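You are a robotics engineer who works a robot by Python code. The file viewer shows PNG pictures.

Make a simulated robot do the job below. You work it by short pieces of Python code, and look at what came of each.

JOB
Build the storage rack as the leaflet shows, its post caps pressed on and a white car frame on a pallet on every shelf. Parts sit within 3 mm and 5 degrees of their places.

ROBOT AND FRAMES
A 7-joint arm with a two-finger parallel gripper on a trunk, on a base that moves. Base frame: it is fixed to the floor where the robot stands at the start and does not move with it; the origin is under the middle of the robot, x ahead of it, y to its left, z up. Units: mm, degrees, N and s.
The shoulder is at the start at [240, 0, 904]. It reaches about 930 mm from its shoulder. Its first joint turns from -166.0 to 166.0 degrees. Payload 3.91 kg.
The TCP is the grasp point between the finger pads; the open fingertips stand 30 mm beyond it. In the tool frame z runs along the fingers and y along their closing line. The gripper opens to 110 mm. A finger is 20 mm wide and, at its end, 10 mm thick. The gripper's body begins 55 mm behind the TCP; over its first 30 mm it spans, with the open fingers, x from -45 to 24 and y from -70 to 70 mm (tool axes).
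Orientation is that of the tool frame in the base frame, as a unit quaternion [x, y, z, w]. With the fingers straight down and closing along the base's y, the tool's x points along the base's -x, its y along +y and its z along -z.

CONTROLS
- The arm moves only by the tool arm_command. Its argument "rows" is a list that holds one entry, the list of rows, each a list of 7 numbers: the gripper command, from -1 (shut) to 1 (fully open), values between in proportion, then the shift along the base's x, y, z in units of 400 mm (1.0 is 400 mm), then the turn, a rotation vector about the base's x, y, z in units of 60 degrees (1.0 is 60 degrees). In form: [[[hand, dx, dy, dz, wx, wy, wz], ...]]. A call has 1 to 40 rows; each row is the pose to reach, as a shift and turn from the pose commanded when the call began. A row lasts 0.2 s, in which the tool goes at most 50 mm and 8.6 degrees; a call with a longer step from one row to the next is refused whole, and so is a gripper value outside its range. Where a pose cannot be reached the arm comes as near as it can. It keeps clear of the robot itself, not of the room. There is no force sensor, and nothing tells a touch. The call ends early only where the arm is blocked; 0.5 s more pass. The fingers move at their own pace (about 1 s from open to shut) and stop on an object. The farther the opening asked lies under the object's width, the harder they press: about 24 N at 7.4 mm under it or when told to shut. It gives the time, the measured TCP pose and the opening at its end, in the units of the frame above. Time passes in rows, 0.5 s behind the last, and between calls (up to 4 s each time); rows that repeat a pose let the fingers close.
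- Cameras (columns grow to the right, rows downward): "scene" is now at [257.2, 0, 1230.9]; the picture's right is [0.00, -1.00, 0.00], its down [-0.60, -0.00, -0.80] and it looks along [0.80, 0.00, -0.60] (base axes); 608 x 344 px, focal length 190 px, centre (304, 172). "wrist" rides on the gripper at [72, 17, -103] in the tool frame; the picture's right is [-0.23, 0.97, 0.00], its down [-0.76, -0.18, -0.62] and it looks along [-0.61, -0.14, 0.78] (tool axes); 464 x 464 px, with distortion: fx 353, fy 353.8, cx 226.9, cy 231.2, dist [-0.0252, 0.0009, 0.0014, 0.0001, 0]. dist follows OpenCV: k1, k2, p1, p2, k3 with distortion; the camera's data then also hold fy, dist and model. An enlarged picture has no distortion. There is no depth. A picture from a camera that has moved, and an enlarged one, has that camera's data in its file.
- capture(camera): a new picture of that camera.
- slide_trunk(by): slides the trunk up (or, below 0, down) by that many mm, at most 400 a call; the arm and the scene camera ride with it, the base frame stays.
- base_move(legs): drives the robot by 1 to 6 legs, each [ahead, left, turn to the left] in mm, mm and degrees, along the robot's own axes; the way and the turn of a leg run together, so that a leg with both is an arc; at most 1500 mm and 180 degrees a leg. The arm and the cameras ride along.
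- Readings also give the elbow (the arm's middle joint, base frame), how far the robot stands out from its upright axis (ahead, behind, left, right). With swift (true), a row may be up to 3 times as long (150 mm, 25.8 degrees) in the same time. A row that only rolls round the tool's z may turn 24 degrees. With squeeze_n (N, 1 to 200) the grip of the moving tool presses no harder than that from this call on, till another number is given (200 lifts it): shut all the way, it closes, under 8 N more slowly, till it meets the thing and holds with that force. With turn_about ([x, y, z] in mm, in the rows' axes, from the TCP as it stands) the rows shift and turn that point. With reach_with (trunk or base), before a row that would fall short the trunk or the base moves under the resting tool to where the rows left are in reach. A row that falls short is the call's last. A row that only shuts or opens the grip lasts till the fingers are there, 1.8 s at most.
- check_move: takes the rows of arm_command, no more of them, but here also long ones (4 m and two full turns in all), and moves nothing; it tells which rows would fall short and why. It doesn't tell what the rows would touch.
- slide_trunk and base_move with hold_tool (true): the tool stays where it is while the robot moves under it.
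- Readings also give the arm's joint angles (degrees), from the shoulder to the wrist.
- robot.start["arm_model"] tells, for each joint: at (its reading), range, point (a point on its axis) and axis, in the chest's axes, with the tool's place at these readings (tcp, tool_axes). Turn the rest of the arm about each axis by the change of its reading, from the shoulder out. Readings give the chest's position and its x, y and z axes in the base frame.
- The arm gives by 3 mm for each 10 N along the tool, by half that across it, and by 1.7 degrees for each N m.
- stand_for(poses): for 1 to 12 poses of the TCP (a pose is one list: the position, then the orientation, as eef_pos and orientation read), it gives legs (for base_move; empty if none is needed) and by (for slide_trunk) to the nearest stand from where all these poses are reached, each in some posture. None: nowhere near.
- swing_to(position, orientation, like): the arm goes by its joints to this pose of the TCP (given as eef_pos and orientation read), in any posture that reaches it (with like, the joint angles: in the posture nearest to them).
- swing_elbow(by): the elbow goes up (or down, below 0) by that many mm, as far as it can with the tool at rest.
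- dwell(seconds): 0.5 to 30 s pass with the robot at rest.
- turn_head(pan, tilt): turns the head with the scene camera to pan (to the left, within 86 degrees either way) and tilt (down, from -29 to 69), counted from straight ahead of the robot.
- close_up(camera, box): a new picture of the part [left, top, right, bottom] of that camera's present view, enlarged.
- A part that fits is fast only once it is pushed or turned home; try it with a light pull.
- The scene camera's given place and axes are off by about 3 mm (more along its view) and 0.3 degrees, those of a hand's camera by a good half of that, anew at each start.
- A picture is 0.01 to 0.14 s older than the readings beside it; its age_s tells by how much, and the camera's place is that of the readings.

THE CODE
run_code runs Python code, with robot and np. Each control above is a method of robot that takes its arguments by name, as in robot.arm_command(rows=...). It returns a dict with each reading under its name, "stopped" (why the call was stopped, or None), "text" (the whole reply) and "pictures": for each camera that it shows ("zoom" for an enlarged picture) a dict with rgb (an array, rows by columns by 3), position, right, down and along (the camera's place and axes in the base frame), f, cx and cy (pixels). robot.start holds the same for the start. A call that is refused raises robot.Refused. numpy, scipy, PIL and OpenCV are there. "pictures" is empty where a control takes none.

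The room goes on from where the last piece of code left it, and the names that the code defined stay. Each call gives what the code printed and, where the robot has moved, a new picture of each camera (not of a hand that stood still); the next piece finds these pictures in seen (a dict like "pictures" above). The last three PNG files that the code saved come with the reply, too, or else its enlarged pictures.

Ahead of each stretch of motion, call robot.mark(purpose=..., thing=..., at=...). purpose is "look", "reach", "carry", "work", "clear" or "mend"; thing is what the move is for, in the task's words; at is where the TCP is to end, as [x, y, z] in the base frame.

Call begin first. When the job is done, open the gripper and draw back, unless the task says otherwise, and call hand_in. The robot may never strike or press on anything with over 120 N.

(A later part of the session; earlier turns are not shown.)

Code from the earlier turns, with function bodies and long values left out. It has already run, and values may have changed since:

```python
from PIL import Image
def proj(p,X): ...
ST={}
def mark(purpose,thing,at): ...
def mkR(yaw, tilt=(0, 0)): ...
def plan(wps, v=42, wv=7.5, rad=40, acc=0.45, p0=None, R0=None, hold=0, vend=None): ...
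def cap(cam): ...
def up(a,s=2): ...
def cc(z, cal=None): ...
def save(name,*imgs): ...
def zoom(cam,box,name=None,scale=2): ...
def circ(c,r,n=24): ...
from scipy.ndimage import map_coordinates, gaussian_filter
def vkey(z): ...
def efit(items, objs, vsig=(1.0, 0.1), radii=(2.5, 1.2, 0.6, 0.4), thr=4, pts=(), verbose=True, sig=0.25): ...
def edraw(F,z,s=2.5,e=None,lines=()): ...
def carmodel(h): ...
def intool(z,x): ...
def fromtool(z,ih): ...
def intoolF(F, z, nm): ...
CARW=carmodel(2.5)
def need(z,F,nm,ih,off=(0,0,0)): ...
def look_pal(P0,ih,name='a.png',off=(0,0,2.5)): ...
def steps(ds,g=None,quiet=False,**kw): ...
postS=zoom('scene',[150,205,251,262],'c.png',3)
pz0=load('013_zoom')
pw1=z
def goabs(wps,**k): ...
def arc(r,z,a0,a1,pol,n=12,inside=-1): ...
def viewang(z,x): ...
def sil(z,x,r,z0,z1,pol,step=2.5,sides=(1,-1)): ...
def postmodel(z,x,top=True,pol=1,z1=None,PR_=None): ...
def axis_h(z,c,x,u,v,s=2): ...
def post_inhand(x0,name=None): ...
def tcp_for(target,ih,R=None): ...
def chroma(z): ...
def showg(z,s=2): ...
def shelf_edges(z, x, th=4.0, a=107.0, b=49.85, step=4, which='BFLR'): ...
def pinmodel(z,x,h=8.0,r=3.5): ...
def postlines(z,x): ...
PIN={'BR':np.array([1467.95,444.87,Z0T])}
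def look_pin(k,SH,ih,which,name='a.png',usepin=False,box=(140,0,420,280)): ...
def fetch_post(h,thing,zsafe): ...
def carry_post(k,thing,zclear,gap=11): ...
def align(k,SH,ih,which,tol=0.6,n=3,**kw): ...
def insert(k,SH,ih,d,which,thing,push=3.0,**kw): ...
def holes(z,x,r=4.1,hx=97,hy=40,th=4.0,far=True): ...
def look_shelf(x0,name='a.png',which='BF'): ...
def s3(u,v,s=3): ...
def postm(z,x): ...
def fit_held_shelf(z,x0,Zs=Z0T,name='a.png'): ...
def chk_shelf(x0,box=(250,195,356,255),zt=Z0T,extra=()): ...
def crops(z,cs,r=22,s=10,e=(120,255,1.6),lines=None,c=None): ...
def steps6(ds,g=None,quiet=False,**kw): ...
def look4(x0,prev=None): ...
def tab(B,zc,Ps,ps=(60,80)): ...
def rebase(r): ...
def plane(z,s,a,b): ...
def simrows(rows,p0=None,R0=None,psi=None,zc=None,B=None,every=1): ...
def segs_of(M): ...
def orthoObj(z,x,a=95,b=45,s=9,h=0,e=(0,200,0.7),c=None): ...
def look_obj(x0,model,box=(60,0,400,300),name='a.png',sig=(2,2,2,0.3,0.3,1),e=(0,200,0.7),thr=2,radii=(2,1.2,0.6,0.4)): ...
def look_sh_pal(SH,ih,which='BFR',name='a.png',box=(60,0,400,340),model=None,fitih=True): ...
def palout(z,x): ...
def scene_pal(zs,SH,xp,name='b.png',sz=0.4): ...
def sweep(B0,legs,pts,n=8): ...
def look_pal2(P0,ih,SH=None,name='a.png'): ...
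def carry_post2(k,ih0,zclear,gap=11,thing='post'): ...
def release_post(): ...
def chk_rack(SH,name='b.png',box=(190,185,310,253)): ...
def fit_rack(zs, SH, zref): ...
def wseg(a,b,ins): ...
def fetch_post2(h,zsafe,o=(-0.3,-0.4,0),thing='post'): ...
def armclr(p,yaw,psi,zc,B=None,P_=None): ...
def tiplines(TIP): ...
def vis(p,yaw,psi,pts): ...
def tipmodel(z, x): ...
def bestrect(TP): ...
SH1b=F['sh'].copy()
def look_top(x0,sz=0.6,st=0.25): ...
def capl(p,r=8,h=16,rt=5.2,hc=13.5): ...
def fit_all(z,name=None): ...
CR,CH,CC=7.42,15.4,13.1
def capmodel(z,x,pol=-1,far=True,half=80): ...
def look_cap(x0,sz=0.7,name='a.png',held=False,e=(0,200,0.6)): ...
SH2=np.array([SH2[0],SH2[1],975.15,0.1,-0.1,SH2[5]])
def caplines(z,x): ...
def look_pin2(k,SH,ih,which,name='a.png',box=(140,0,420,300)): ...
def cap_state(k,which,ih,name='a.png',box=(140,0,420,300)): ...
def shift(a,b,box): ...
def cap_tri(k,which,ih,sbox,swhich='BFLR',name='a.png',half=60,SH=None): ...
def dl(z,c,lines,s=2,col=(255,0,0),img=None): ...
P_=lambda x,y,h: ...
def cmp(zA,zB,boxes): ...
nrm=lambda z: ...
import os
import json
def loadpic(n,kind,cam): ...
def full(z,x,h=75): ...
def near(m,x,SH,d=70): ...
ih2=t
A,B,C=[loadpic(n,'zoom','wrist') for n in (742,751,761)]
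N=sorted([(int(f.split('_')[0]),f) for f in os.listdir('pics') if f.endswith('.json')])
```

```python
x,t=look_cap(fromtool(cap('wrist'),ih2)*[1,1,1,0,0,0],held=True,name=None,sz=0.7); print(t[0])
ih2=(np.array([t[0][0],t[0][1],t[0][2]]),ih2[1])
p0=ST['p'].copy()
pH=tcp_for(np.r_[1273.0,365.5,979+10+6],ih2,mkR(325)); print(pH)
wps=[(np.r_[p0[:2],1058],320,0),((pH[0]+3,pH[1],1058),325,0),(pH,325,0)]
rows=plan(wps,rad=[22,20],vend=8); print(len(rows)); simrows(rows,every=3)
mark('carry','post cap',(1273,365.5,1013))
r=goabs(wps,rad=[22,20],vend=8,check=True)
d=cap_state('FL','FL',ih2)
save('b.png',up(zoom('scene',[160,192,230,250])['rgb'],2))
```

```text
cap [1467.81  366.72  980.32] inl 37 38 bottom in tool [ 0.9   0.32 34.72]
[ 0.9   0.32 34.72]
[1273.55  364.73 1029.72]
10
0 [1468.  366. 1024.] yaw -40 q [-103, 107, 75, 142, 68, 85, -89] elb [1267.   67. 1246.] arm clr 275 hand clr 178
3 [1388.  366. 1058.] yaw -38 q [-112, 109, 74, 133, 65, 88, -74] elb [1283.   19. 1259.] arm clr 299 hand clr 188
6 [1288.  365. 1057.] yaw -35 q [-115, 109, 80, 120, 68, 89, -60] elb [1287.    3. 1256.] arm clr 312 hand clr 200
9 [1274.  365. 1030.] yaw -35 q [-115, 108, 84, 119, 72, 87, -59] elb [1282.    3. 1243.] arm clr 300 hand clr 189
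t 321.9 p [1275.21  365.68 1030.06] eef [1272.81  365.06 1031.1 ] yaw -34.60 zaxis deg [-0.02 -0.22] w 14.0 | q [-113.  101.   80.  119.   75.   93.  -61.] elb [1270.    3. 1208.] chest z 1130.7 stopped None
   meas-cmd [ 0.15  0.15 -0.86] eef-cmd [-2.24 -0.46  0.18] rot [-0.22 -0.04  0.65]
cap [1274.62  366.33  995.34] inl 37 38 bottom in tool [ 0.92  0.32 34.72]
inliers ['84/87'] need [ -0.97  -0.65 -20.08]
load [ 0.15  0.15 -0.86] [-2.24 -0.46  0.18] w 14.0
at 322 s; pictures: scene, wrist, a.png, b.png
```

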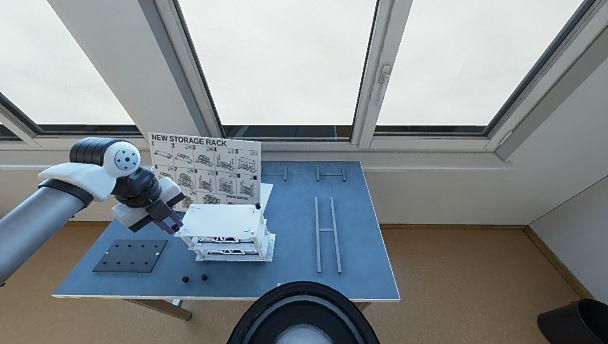

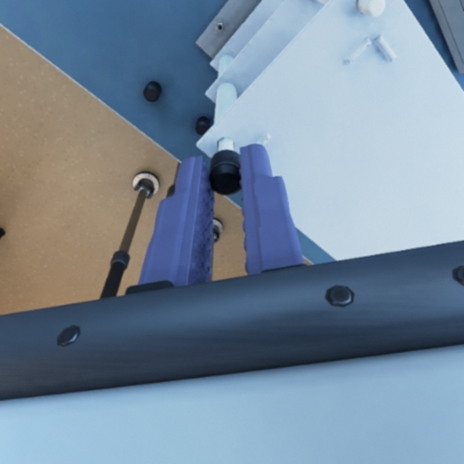

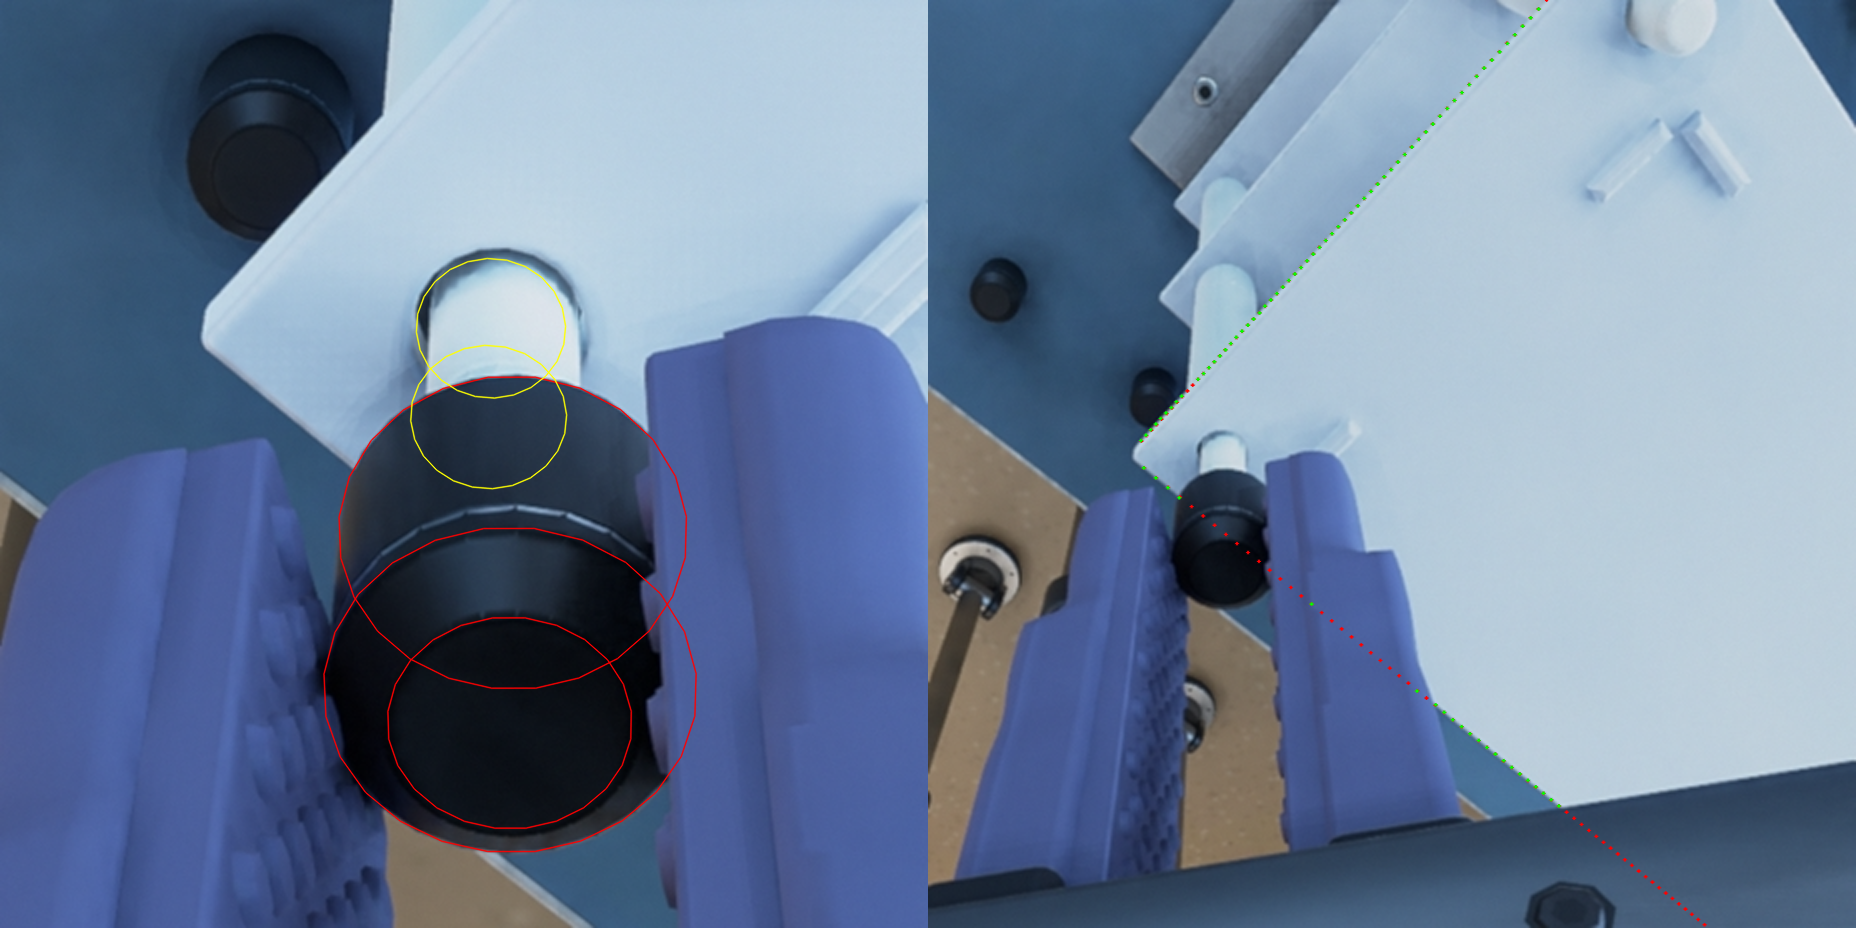

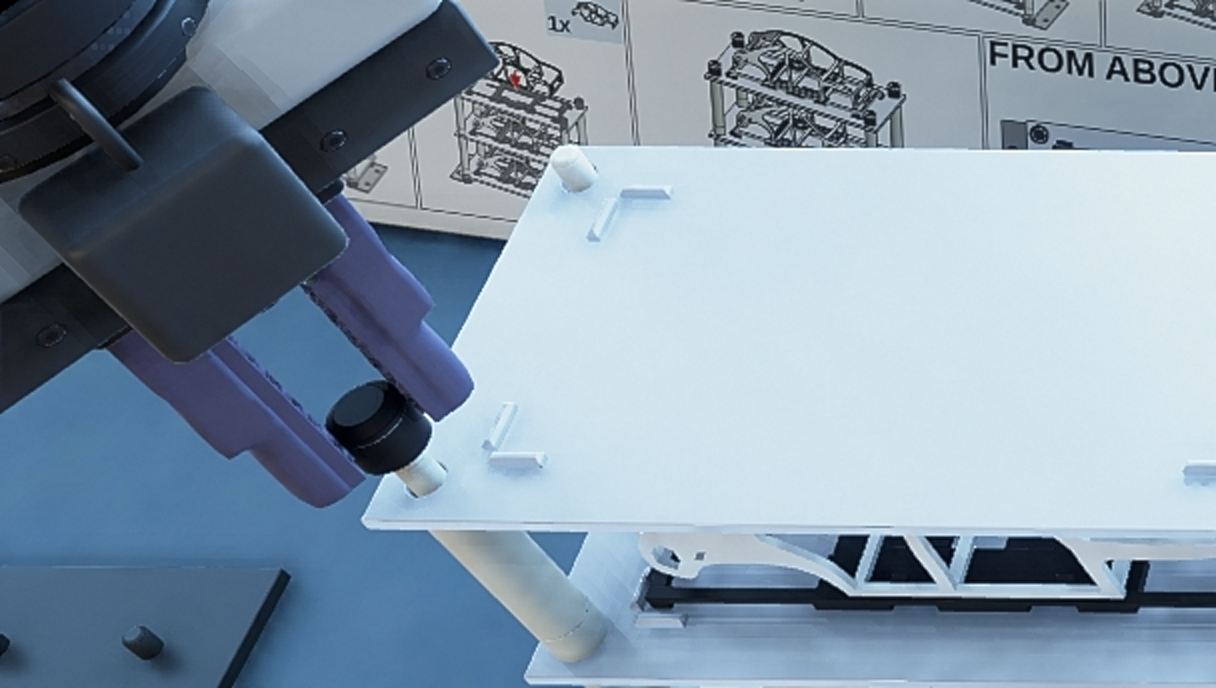

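```python
PIN['FL']=PIN['FL']+[0.4,0.5,0]
d3,F=cap_tri('FL','BFL',ih2,[165,192,270,258],swhich='BFL',name='b.png')
zc_,zw,zs,z2=[it[0] for it in F['_items']]
cw=proj(cc(cap('wrist')),PIN['FL']+[0,0,4])[0]; zp=zoom('wrist',[cw[0]-25,cw[1]-25,cw[0]+25,cw[1]+25])
save('a.png',dl(zp,F['_cam'](zp),[circ(PIN['FL'],3.5),circ(PIN['FL']+[0,0,9.2],3.5)],col=(255,0,0)))
save('b.png',dl(z2,F['_cam'](z2),[circ(PIN['FL'],3.5),circ(PIN['FL']+[0,0,9.2],3.5),circ(F['c'][:3],CR)],s=3,col=(255,0,0)))
d=cap_state('FL','BFL',ih2,name='c.png')
```

```text
tri need [ -1.45   1.16 -17.01] ['34/35', '89/94', '200/205', '30/30']
cap [1274.62  366.33  995.34] inl 37 38 bottom in tool [ 0.92  0.32 34.72]
inliers ['90/92'] need [ -0.75   0.17 -19.33]
load [ 0.15  0.15 -0.86] [-2.24 -0.46  0.18] w 14.0
at 322 s; pictures: a.png, b.png, c.png
```

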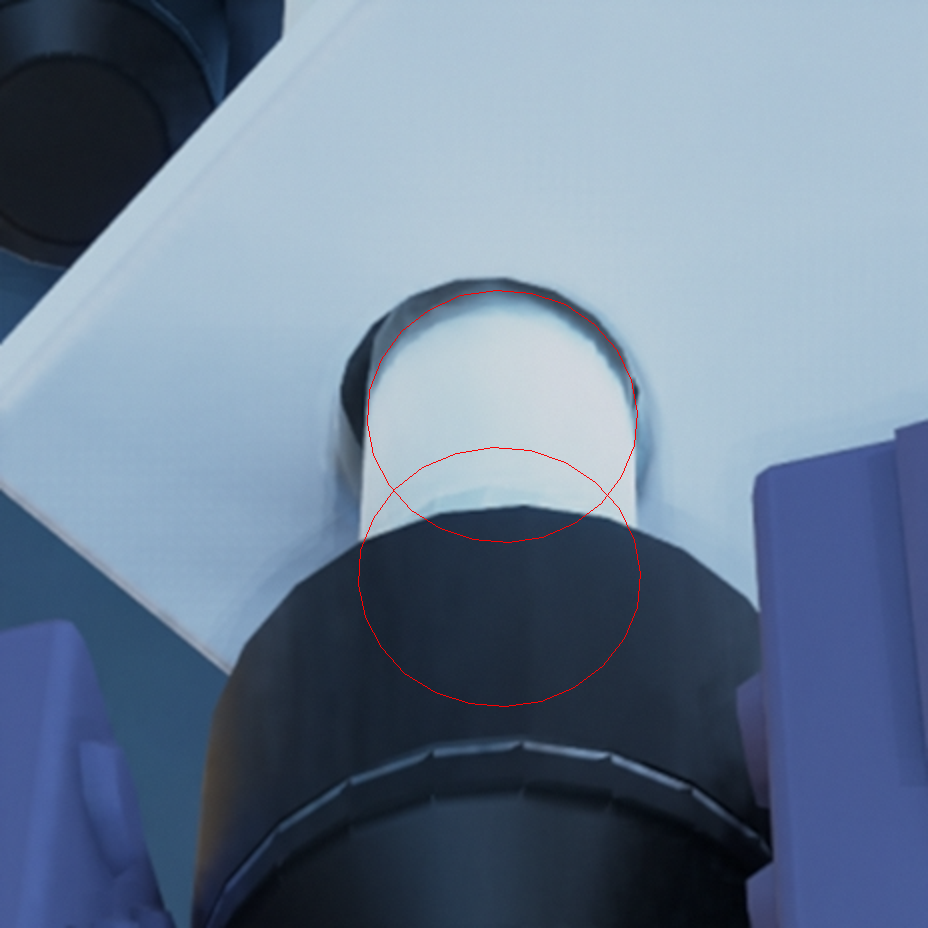

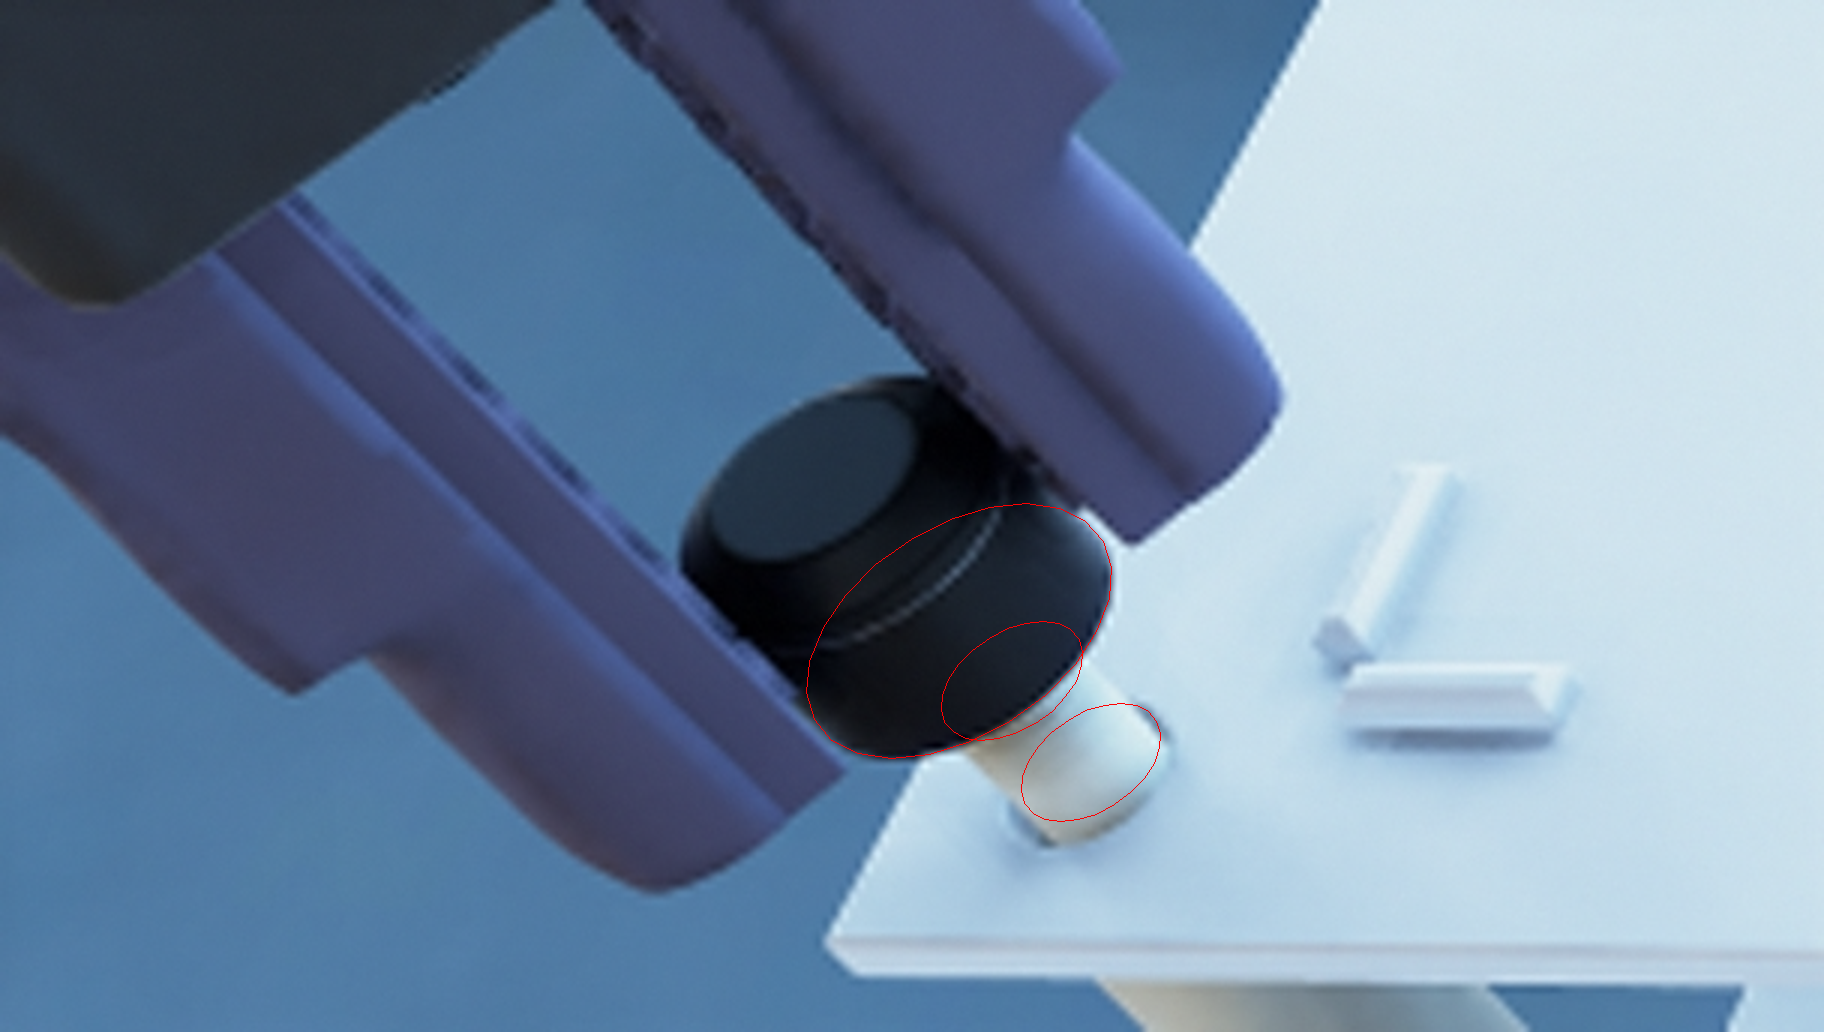

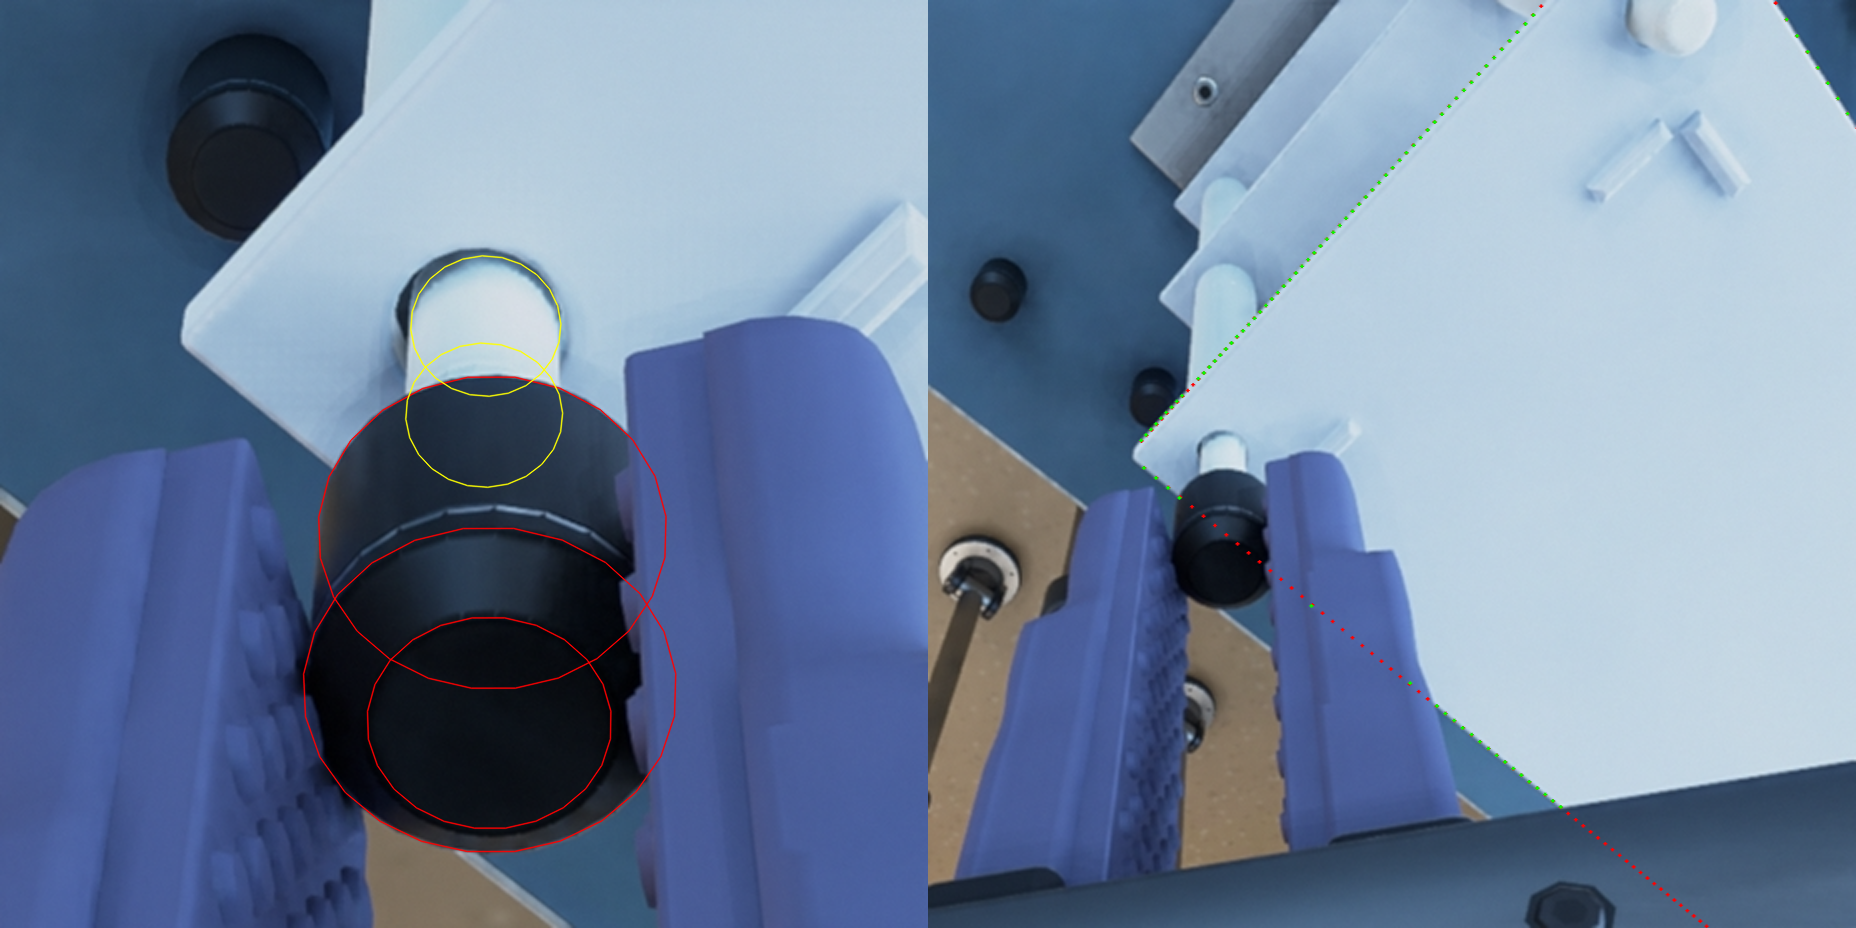

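```python
PIN['FL']=PIN['FL']+[0.6,-0.4,0]
r=steps([(-0.9,0.8,-2),(-1.0,0.9,-4)])
d3,F=cap_tri('FL','BFL',ih2,[165,192,270,258],swhich='BFL',name='b.png')
```

```text
t 322.7 p [1272.84  366.71 1026.89] eef [1273.68  367.62 1028.  ] yaw -34.57 zaxis deg [ 0.04 -0.31] w 14.0 | q [-113.  101.   80.  119.   76.   93.  -61.] elb [1268.    7. 1206.] chest z 1130.7 stopped None
   meas-cmd [-1.22  0.28 -0.03] eef-cmd [-0.37  1.2   1.08] rot [-0.3  -0.09  0.68]
tri need [  0.07  -1.39 -12.63] ['28/35', '89/90', '200/206', '30/30']
at 323 s; pictures: scene, wrist, b.png
```

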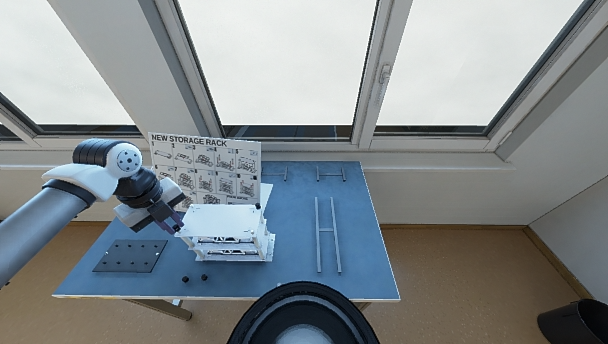

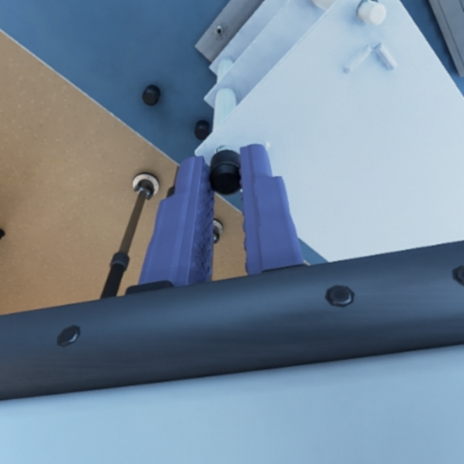

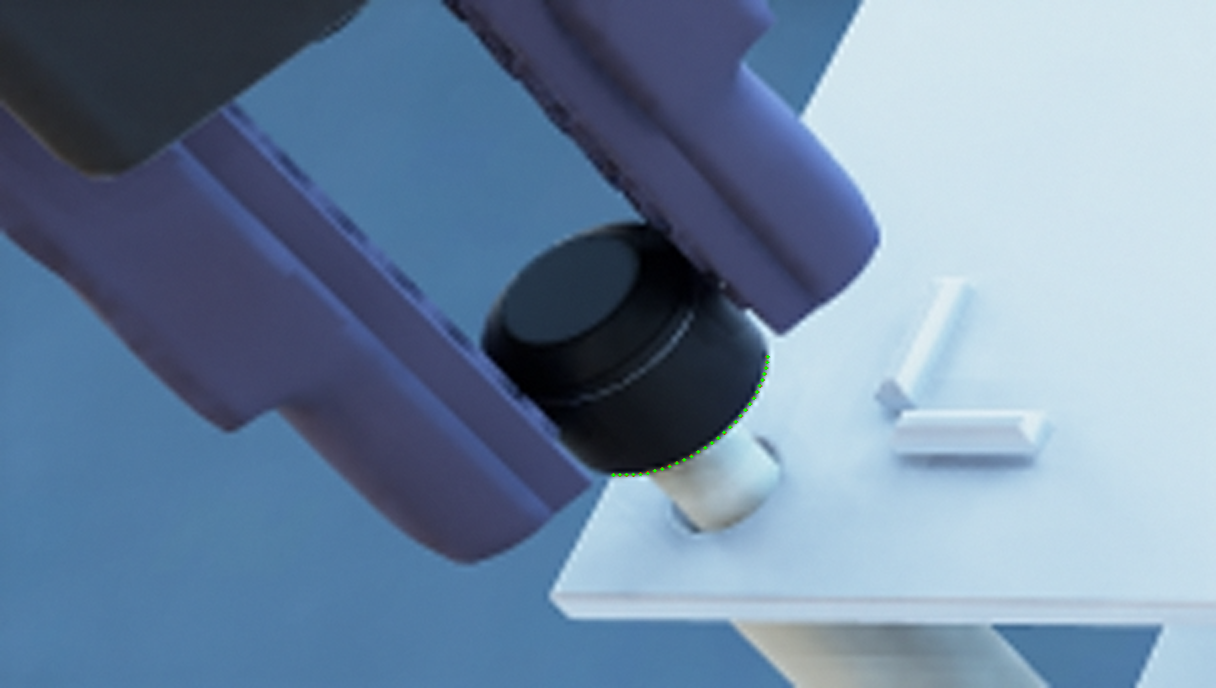

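```python
mark('work','post cap',(1273.5,365.5,1013))
r=steps([(0,-1.2,-0.5),(-0.1,-1.2,-3),(-0.2,-1.1,-7),(-0.2,-1.0,-11),(-0.2,-1.0,-15.3)])
d3,F=cap_tri('FL','BFL',ih2,[165,192,270,258],swhich='BFL',name='b.png')
zA0=zoom('wrist',[180,125,270,215]); save('a.png',up(zA0['rgb'],2))
```

```text
t 324.0 p [1271.76  364.94 1013.92] eef [1273.13  364.56 1013.2 ] yaw -34.56 zaxis deg [ 0.06 -0.11] w 14.0 | q [-113.  100.   82.  119.   77.   92.  -61.] elb [1270.    6. 1201.] chest z 1131.0 stopped None
   meas-cmd [-2.1  -0.49  2.3 ] eef-cmd [-0.72 -0.87  1.58] rot [-0.1  -0.12  0.69]
tri need [ 1.14  0.75 -0.  ] ['26/36', '76/77', '192/196', '30/30']
at 324 s; pictures: scene, wrist, b.png, a.png
```

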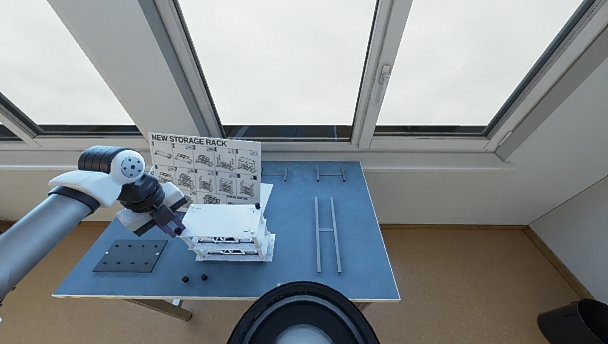

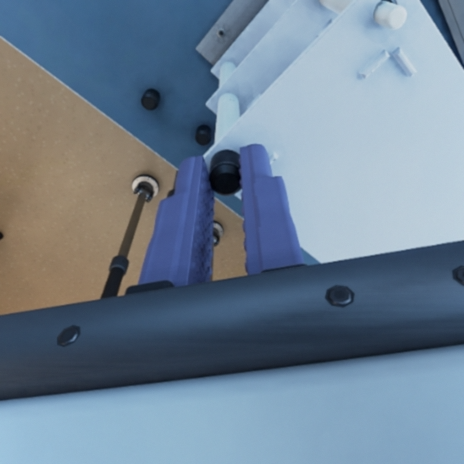

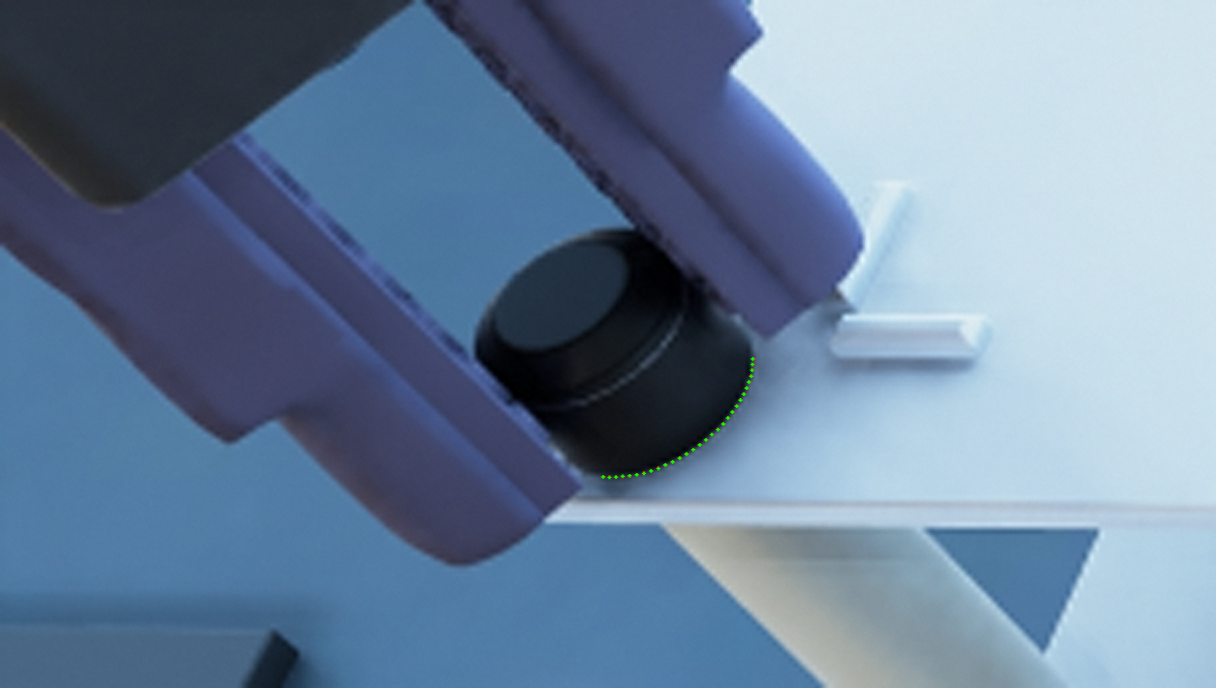

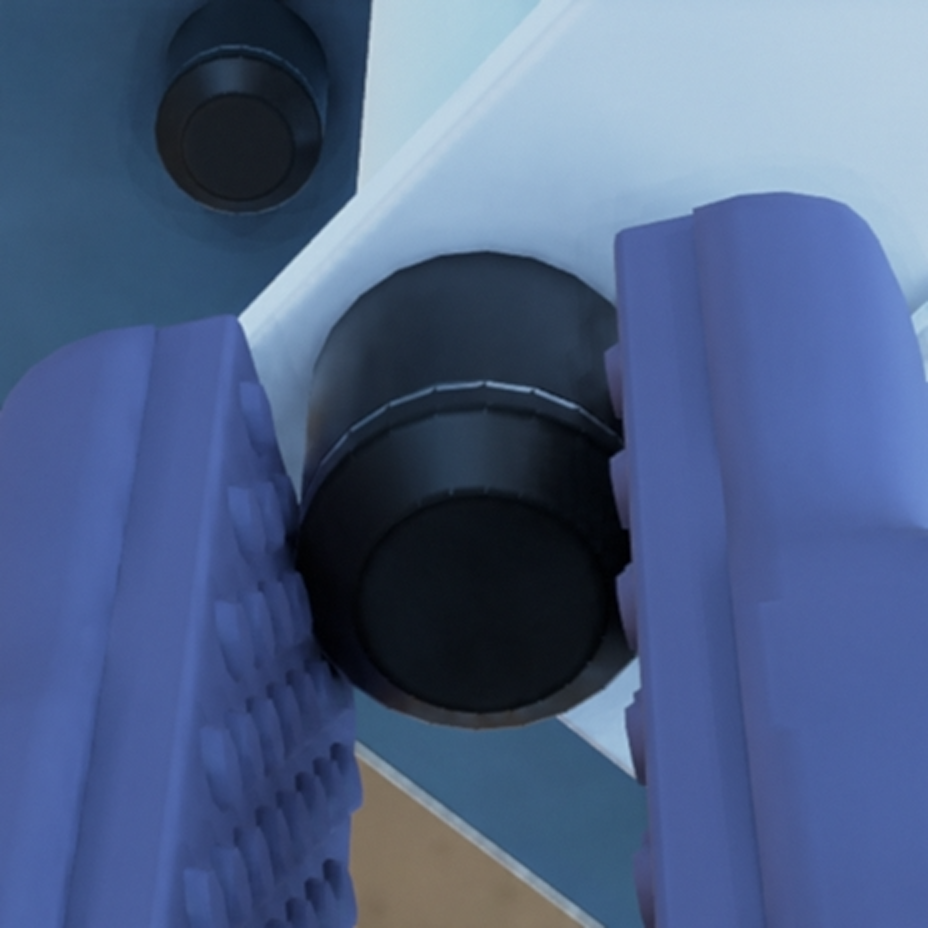

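```python
r=steps([(0.4,0.3,-2.5),(0.7,0.5,-5),(0.7,0.5,-5)])
d3,F=cap_tri('FL','BFL',ih2,[165,192,270,258],swhich='BFL',name=None)
zA1=zoom('wrist',[180,125,270,215]); save('a.png',up(zA0['rgb'],2),up(zA1['rgb'],2))
zA=zoom('wrist',(140,0,420,300)); zsA=zoom('scene',[160,200,230,262])
```

```text
t 324.9 p [1274.33  365.97 1013.47] eef [1274.04  365.36 1014.2 ] yaw -34.52 zaxis deg [-0.17 -0.06] w 14.0 | q [-113.  100.   82.  120.   77.   92.  -62.] elb [1268.    5. 1197.] chest z 1131.3 stopped None
   meas-cmd [-0.22  0.05  6.85] eef-cmd [-0.52 -0.56  7.58] rot [-0.06  0.12  0.73]
tri need [1.13 0.69 0.08] ['26/36', '71/75', '193/200', '30/30']
at 325 s; pictures: scene, wrist, a.png
```

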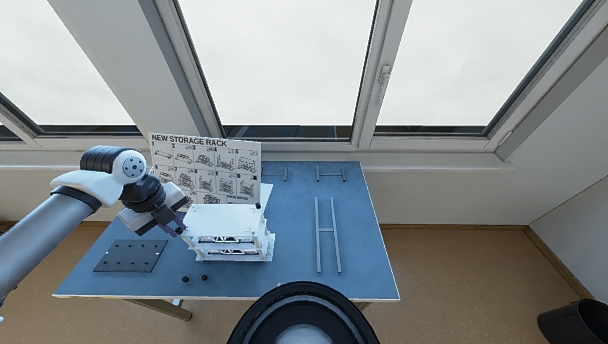

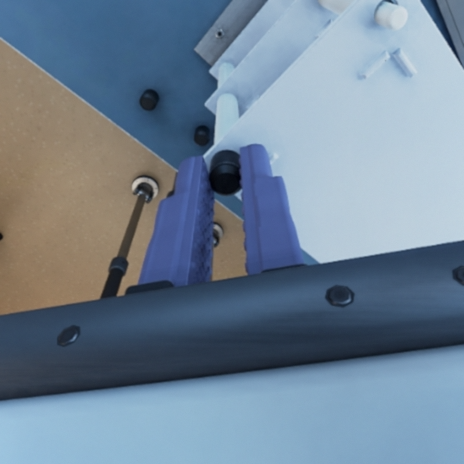

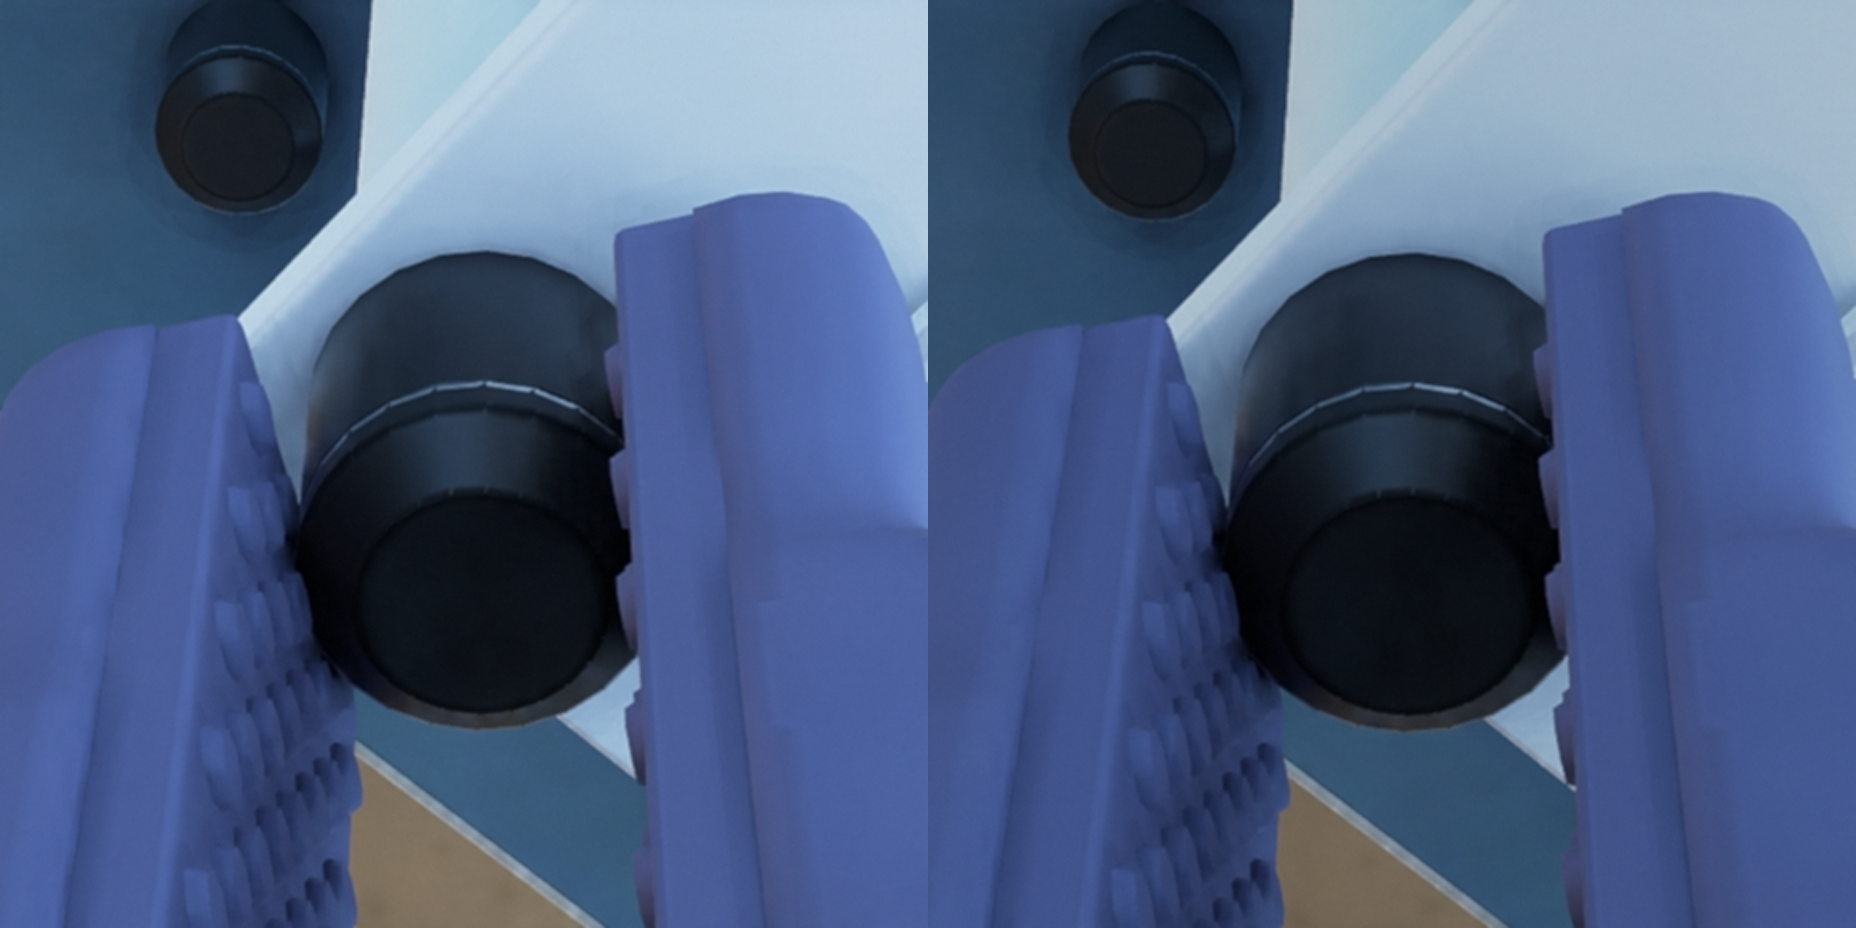

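```python
r=steps([(0,0,4),(0,0,7),(0,0,8.7),(0,0,8.7)])
zB=zoom('wrist',(140,0,420,300))
cmp(zA,zB,dict(edge=(330,300,450,420),cap=(255,460,335,610),tcap=(20,260,110,340)))
d3,F=cap_tri('FL','BFL',ih2,[165,192,270,258],swhich='BFL',name=None)
zsB=zoom('scene',[160,200,230,262]); save('b.png',up(np.clip(128+4*(nrm(zsB)-nrm(zsA)),0,255).astype(np.uint8),2))
```

```text
t 325.8 p [1274.35  365.33 1015.  ] eef [1273.32  365.38 1014.7 ] yaw -34.61 zaxis deg [ 0.04 -0.21] w 14.0 | q [-113.  100.   82.  119.   77.   92.  -62.] elb [1266.    1. 1198.] chest z 1129.4 stopped None
   meas-cmd [-0.21 -0.6  -0.32] eef-cmd [-1.24 -0.54 -0.62] rot [-0.21 -0.1   0.64]
edge (array([ 0.09, -3.66], dtype=float32), 0.989)
cap (array([-0.12,  0.11], dtype=float32), 0.997)
tcap (array([ 1.56, -1.81], dtype=float32), 0.997)
tri need [ 0.7   0.43 -0.79] ['29/37', '73/74', '188/200', '30/30']
at 326 s; pictures: scene, wrist, a.png, b.png
```

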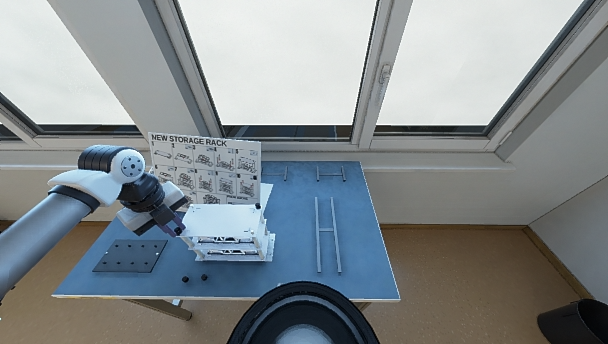

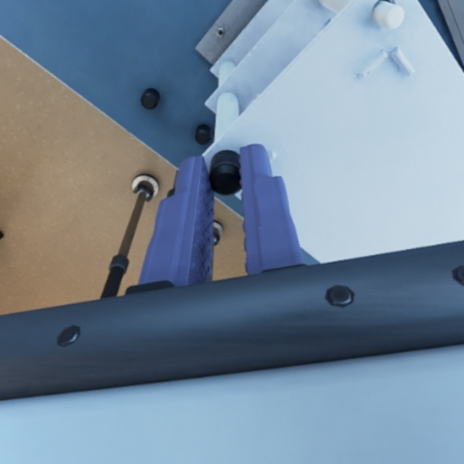

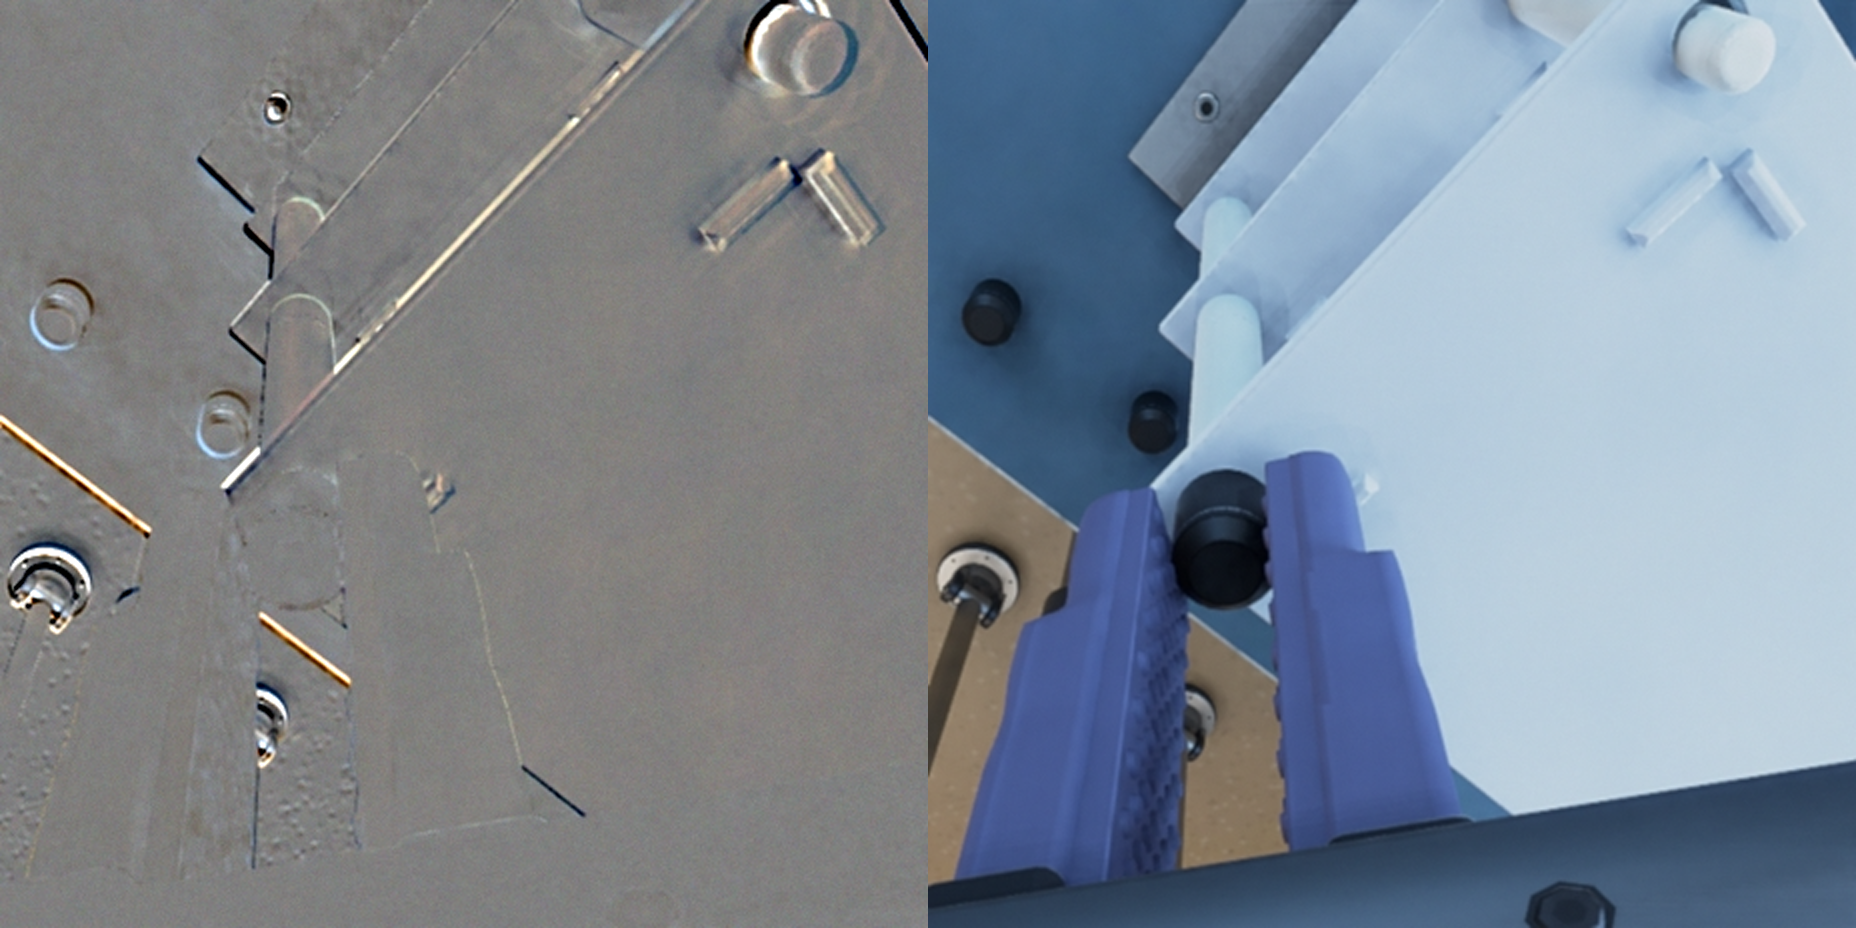

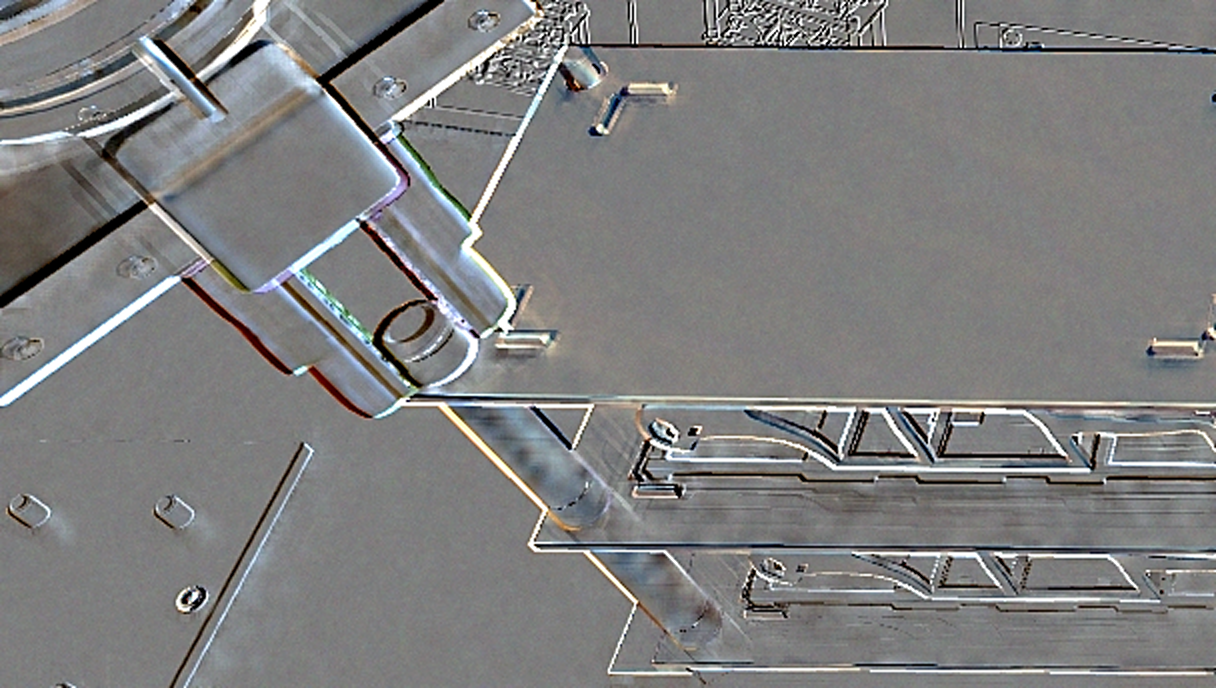

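```python
def unwrap(z,x,r0,r1,h0,h1,a0,a1,n=600,m=60):
    c=cc(z); A=np.radians(np.linspace(a0,a1,n)); t=np.linspace(0,1,m)
    P=np.array([[x[0]+(r0+(r1-r0)*s)*np.cos(a),x[1]+(r0+(r1-r0)*s)*np.sin(a),x[2]+h0+(h1-h0)*s] for s in t[::-1] for a in A])
    uv=proj(c,P); g=z['rgb'].astype(float).mean(2)
    return map_coordinates(g,[uv[:,1],uv[:,0]],order=1).reshape(m,n)
def facet(z,x0,nm):
    x0=np.array(x0,float); a,_=viewang(z,x0)
    F=efit([(z,'c',arc(CR,0,a-55,a+55,-1,22)+arc(CR,CC,a+135,a+225,-1,16))],{'c':(x0,[3,3,0.7,0.01,0.01,0.001])},vsig=(0.01,0.01),radii=(3,1.2,0.5),thr=1.5,verbose=False)
    U=unwrap(z,F['c'],CR,CR,8.5,13.5,a-50,a+50); U=np.clip((U-U.min())/(np.percentile(U,99.5)-U.min()),0,1)**0.7*255
    im=Image.fromarray(U.astype(np.uint8)).convert('RGB').resize((1800,180),Image.BICUBIC); from PIL import ImageDraw; D=ImageDraw.Draw(im)
    for b in range(-360,361,15):
        if a-50<b<a+50: X=(b-(a-50))*18; D.line([(X,160),(X,180)],fill=(255,0,0)); D.text((X+3,165),str(b),fill=(255,255,0))
    D.text((5,5),nm,fill=(0,255,0)); return np.array(im)
z1=loadpic(777,'zoom','wrist'); z4=loadpic(742,'zoom','wrist')
zt2=zoom('wrist',[132,82,168,118]); zt3=zoom('wrist',[187,117,223,153])
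Image.fromarray(np.vstack([facet(z1,[1182.4,416.7,800.5,0,0,0],'cap1 table'),facet(z4,[1467.2,445.8,978.3,0,0,0],'cap4 BR'),facet(zt2,[1241.9,299.8,801,0,0,0],'cap2'),facet(zt3,[1297.1,305.6,801,0,0,0],'cap3')])).save('a.png')
save('b.png',up(zt2['rgb'],2),up(zt3['rgb'],2))
```

```text
at 326 s; pictures: a.png, b.png
```

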